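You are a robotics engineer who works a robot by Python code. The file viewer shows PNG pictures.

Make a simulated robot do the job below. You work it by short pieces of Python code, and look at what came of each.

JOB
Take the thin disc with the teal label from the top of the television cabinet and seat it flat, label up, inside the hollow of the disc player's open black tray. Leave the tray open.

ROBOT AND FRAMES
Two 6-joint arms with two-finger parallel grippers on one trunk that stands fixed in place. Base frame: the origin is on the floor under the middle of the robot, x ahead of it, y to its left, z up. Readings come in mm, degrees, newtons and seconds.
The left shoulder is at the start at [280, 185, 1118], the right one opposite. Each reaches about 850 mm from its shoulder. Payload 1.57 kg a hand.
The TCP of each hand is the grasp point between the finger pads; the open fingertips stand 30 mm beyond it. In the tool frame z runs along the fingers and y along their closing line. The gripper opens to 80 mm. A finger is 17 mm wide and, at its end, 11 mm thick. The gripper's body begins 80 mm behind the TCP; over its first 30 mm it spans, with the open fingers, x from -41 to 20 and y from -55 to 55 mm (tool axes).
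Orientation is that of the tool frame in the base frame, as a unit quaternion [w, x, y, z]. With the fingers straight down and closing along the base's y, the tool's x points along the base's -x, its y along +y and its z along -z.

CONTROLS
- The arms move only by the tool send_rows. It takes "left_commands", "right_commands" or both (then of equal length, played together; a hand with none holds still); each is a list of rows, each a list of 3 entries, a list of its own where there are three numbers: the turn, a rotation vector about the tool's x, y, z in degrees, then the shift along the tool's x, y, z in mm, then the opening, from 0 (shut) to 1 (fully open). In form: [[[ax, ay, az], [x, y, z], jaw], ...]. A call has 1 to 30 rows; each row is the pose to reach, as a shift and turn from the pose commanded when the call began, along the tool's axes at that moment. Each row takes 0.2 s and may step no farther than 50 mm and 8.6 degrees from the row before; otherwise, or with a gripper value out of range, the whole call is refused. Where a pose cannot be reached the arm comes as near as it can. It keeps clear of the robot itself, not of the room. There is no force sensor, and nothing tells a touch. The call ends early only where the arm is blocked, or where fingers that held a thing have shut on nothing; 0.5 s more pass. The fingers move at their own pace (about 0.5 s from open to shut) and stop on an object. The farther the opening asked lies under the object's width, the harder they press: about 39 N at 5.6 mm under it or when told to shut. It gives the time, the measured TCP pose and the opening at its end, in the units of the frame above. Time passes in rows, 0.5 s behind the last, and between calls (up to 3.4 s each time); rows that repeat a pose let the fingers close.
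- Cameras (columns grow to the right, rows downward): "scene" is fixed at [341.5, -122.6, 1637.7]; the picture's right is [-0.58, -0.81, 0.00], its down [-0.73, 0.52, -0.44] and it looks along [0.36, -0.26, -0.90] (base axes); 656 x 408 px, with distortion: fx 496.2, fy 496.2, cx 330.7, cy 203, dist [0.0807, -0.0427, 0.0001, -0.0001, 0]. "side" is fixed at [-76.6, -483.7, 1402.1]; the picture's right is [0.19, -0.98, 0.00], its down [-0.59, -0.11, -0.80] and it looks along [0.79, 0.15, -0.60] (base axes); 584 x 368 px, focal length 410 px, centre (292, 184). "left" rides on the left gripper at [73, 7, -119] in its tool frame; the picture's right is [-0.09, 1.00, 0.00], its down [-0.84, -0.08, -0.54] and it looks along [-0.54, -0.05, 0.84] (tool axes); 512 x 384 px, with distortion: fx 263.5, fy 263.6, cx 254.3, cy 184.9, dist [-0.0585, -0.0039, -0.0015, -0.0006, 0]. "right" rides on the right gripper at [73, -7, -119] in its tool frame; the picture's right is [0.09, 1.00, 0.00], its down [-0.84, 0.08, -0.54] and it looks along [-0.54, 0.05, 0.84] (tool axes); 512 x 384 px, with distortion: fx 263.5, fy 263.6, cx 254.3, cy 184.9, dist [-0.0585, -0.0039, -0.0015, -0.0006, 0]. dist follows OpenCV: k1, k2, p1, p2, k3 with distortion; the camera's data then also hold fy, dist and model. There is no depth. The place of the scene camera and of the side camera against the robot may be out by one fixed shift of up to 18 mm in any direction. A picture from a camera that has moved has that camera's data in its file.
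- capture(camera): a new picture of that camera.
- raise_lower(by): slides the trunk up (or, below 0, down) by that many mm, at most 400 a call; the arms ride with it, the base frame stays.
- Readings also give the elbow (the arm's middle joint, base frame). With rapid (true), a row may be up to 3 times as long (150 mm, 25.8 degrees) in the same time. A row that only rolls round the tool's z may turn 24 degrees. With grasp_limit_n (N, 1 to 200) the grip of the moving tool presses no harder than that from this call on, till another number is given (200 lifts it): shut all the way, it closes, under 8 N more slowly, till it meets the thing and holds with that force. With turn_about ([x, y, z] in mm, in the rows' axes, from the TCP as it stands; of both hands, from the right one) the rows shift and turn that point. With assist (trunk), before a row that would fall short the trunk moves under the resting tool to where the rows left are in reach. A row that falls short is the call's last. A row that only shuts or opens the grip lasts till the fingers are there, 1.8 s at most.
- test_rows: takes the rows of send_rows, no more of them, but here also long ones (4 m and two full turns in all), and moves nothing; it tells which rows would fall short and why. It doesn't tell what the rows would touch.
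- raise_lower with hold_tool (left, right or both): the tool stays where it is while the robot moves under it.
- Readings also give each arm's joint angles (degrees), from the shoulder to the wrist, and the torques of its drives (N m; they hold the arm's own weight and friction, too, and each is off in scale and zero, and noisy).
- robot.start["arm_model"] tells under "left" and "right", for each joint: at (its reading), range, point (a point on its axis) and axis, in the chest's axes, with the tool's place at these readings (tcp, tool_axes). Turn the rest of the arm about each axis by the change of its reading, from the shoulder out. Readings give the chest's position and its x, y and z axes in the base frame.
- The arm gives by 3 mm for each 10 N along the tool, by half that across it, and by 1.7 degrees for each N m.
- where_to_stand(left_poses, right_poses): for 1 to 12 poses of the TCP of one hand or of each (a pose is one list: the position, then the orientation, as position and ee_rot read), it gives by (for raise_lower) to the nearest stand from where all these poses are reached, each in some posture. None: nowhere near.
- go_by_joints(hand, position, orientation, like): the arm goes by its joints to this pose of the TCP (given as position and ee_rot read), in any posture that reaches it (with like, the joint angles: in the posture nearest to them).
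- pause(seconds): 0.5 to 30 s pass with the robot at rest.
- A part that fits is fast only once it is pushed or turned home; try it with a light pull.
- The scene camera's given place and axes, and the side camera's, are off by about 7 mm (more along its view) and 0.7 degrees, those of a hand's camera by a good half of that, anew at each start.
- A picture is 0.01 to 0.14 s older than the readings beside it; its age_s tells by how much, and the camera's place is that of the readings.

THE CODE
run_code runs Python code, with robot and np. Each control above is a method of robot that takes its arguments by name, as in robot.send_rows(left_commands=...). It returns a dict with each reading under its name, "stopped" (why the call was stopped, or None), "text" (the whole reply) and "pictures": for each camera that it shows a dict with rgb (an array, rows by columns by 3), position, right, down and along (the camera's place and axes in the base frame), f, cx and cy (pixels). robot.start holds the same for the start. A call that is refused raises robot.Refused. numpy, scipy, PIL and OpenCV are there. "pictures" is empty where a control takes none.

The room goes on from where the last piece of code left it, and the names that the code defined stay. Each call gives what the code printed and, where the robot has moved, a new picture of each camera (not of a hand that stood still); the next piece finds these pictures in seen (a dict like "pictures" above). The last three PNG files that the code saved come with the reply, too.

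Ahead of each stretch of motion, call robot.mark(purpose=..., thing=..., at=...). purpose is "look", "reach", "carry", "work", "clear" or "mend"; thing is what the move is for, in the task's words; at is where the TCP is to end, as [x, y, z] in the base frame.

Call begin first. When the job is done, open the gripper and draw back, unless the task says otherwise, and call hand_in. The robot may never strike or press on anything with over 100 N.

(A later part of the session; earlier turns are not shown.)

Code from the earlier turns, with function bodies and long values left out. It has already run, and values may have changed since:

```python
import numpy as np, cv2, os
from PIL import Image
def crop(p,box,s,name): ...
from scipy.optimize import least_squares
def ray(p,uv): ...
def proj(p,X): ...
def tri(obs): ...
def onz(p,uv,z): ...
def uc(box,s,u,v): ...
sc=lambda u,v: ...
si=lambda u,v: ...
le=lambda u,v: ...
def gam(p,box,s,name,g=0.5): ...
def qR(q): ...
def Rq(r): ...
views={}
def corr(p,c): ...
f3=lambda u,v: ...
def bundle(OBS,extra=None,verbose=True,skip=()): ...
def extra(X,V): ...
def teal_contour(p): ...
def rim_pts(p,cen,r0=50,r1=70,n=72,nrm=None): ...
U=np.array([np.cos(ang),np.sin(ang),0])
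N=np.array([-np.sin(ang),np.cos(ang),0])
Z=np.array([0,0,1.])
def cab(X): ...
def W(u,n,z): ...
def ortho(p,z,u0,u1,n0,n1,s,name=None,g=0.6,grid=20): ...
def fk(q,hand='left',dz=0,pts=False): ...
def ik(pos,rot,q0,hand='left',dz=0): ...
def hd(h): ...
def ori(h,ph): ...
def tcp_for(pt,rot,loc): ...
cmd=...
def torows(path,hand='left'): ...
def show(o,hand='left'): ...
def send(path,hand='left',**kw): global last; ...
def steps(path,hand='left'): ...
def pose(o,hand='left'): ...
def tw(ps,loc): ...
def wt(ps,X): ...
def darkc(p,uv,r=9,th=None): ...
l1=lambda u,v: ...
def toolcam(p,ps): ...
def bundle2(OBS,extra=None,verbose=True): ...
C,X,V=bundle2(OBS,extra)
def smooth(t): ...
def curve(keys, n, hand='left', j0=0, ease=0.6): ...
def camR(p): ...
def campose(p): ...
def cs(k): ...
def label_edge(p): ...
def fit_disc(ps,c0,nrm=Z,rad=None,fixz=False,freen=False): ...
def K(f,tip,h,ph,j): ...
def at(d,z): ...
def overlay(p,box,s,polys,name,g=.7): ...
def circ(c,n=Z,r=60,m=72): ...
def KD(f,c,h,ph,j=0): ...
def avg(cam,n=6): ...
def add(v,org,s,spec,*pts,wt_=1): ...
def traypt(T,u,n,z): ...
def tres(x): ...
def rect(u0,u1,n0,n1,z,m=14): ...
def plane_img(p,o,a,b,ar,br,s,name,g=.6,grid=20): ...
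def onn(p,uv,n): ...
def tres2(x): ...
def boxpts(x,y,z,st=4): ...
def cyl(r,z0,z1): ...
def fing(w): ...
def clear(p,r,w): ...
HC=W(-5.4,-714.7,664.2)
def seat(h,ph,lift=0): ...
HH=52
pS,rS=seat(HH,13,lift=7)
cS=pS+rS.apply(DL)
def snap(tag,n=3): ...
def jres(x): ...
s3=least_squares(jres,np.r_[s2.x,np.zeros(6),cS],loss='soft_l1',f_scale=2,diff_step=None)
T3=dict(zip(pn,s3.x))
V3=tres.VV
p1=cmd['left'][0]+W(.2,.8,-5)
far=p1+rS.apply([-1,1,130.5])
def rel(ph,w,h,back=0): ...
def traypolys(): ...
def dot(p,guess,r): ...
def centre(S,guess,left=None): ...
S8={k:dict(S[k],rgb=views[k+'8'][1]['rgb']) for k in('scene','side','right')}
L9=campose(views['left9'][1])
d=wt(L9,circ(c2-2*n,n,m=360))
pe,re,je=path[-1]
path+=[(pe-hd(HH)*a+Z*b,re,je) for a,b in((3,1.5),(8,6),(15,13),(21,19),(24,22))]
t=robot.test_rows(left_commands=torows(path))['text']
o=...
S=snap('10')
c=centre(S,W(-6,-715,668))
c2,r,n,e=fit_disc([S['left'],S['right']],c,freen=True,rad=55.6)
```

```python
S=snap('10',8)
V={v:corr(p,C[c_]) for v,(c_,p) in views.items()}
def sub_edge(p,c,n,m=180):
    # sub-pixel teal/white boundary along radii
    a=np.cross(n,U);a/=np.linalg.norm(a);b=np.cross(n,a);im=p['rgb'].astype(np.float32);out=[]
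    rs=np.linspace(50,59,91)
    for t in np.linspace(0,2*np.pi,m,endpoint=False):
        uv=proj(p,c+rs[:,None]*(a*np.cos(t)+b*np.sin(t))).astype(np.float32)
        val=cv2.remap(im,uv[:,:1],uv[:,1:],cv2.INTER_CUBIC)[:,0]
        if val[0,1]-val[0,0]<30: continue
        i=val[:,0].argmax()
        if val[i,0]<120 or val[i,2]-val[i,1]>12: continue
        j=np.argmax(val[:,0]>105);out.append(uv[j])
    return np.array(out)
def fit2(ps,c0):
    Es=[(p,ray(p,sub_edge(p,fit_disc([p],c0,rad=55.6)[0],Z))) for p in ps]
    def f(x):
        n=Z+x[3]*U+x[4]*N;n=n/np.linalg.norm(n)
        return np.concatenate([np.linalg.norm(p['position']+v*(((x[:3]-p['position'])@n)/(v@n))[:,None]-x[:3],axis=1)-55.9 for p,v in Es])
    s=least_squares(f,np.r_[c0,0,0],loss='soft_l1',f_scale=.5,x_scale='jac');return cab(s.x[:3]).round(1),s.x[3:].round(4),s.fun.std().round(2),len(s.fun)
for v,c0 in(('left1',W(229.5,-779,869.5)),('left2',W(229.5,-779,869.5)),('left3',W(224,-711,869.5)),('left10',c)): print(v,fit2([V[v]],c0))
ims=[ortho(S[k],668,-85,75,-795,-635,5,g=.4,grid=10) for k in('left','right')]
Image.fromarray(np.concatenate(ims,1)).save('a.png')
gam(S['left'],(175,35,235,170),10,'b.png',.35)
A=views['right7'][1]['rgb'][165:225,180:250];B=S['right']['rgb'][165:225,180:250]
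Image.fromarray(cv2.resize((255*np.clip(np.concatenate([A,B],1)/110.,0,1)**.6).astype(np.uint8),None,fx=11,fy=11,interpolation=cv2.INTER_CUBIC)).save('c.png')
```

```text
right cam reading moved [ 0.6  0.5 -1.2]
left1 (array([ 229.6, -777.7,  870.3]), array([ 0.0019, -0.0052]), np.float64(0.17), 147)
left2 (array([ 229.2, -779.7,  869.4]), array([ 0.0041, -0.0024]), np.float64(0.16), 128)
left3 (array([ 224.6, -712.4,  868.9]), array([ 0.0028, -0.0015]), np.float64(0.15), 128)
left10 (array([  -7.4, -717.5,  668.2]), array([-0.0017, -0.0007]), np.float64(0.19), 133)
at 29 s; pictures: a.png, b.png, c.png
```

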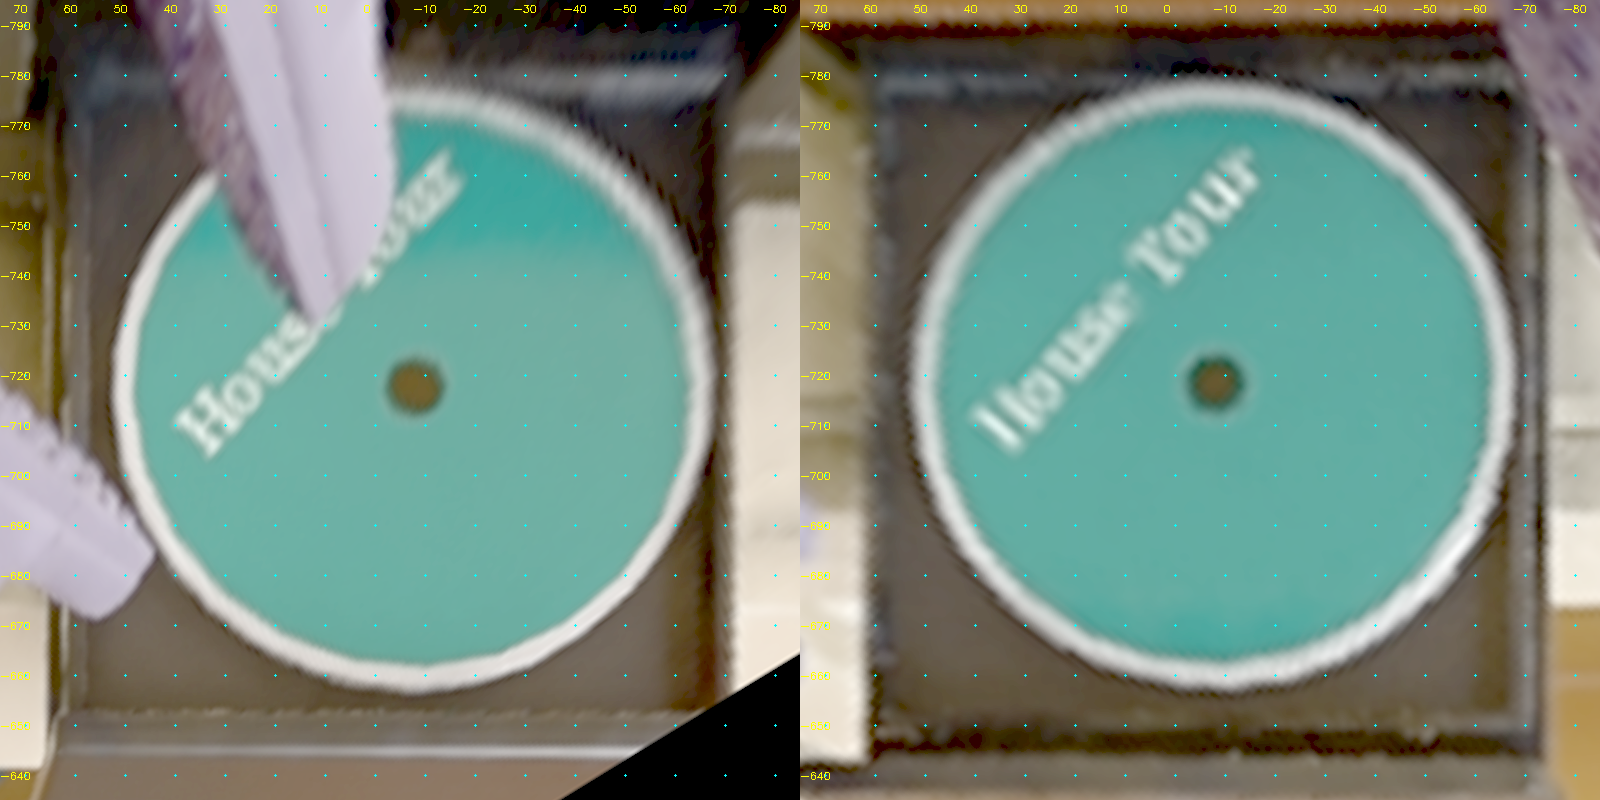

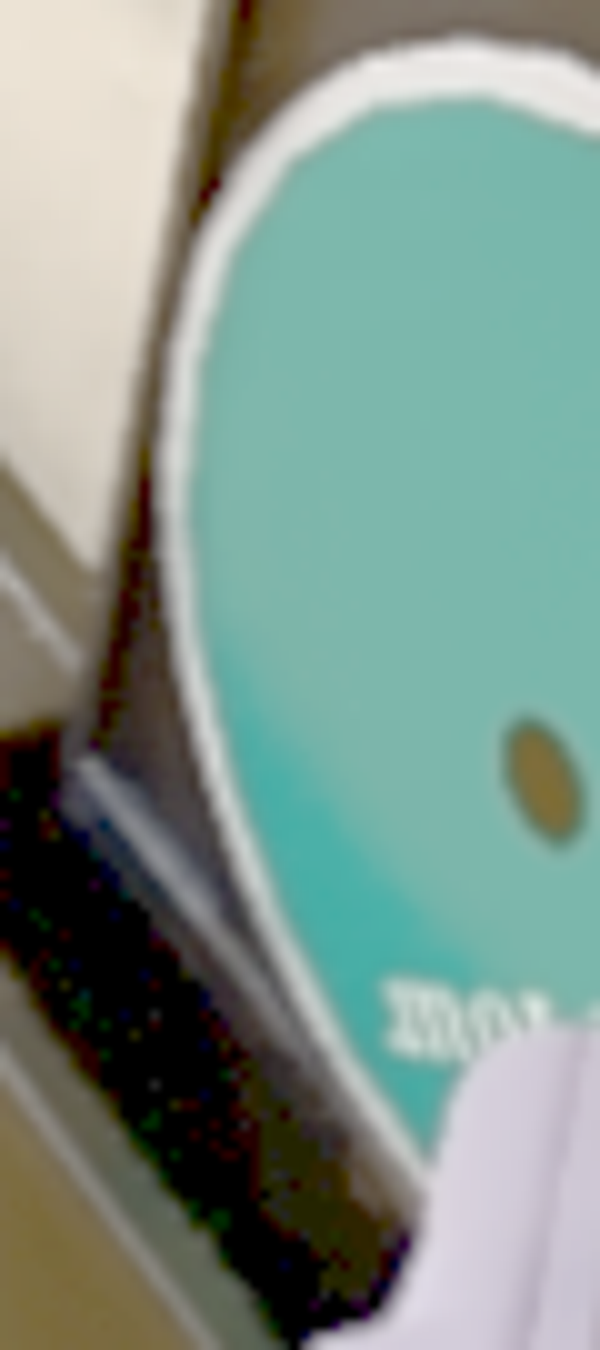

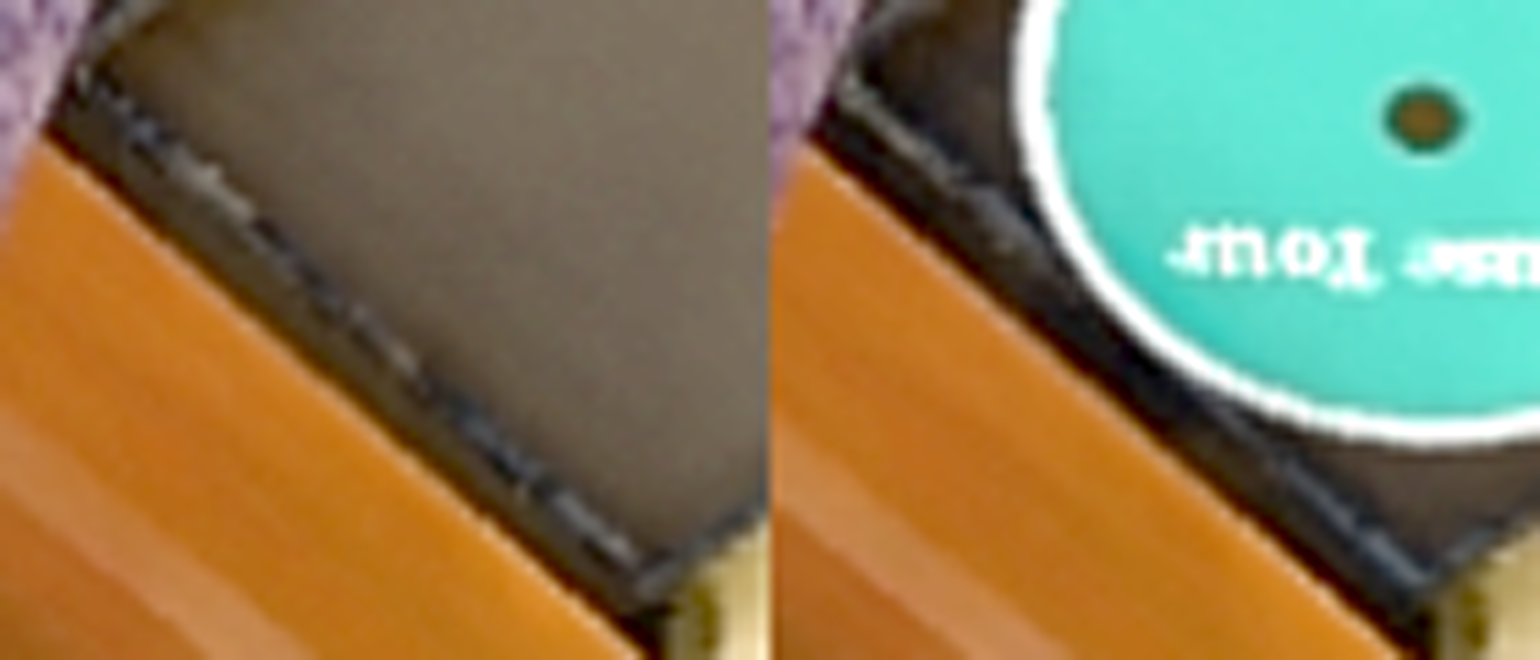

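```python
p,r=cmd['left']
pe=W(150,-565,772)
path=curve([(.3,p-hd(HH)*30+Z*14,ori(HH-1,43),.35),(1,pe,ori(46,40),1)],8,j0=.3)
print([min(clear(p,r,j*80).values()) for p,r,j in path],[min(clear(p,r,80).values()) for p,r,j in path],steps(path))
t=robot.test_rows(left_commands=torows(path))['text'];print(t)
if 'every row' in t:
    robot.mark(purpose='clear',thing='disc seated in the open tray',at=pe.tolist())
    o=send(path)
S=snap('11')
c=centre(S,W(-8,-717,668))
overlay(S['right'],(175,100,330,235),6,traypolys(),'a.png',.5)
```

```text
[12.4, 19.5, 32.3, 49.0, 68.4, 74.4, 78.2, 82.3] [11.3, 20.8, 35.1, 50.7, 59.7, 68.6, 76.0, 82.3] (np.float64(20.793766664120678), np.float64(1.3339784769461986))
every row is in reach
t 31.1 stopped None | tcp [ 149.6 -565.9  771.9] err [-0.4 -0.9 -0.1] rot err [ 0.05 -0.12 -0.06] w 80.1
 q [-53.4, 43.0, 0.0, 117.1, -53.0, -35.8, 110.8] tau [0.48, -14.98, 0.45, -3.45, 0.15, -0.66, 0.17] chest [280.8, -1.1, 962.4]
right cam reading moved [ 0.6  0.5 -1.2]
[  -8.5 -717.7  668.2] [[-0.1, 0.0], [0.2, -0.2], [0.2, -0.3]]
at 31 s; pictures: scene, left, side, a.png
```

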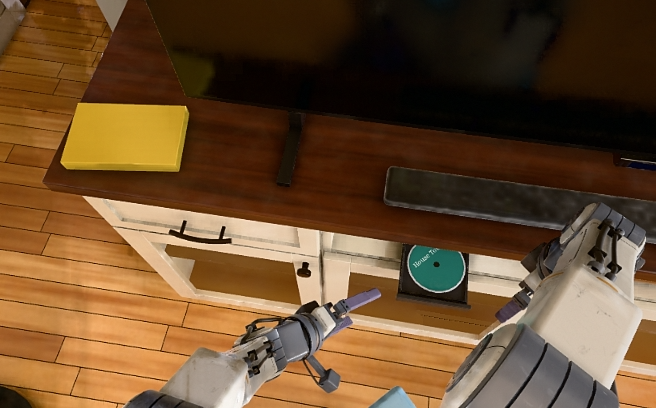

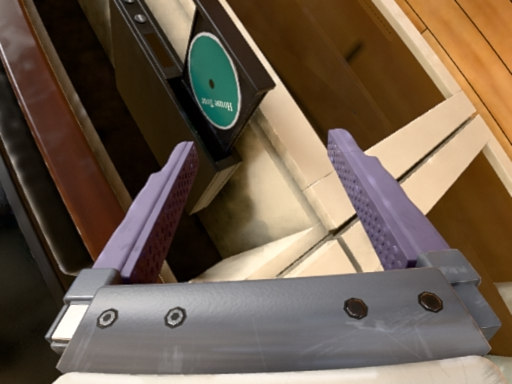

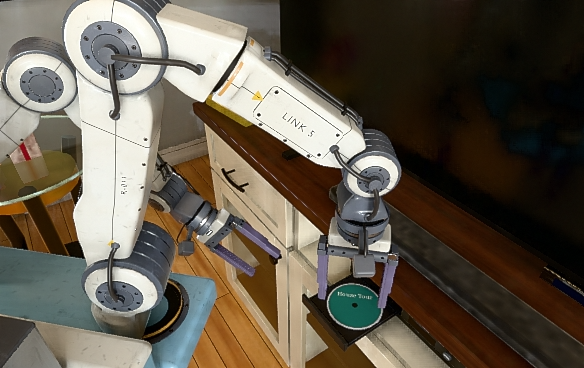

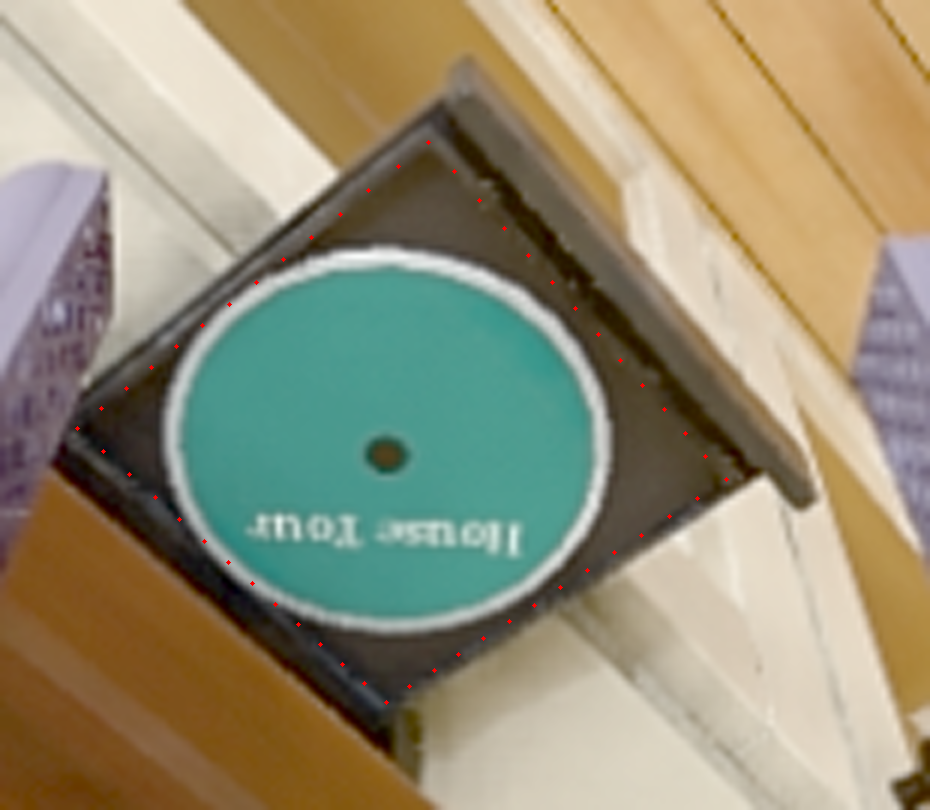

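Request:
hand_in()

```text
Handed in.
```

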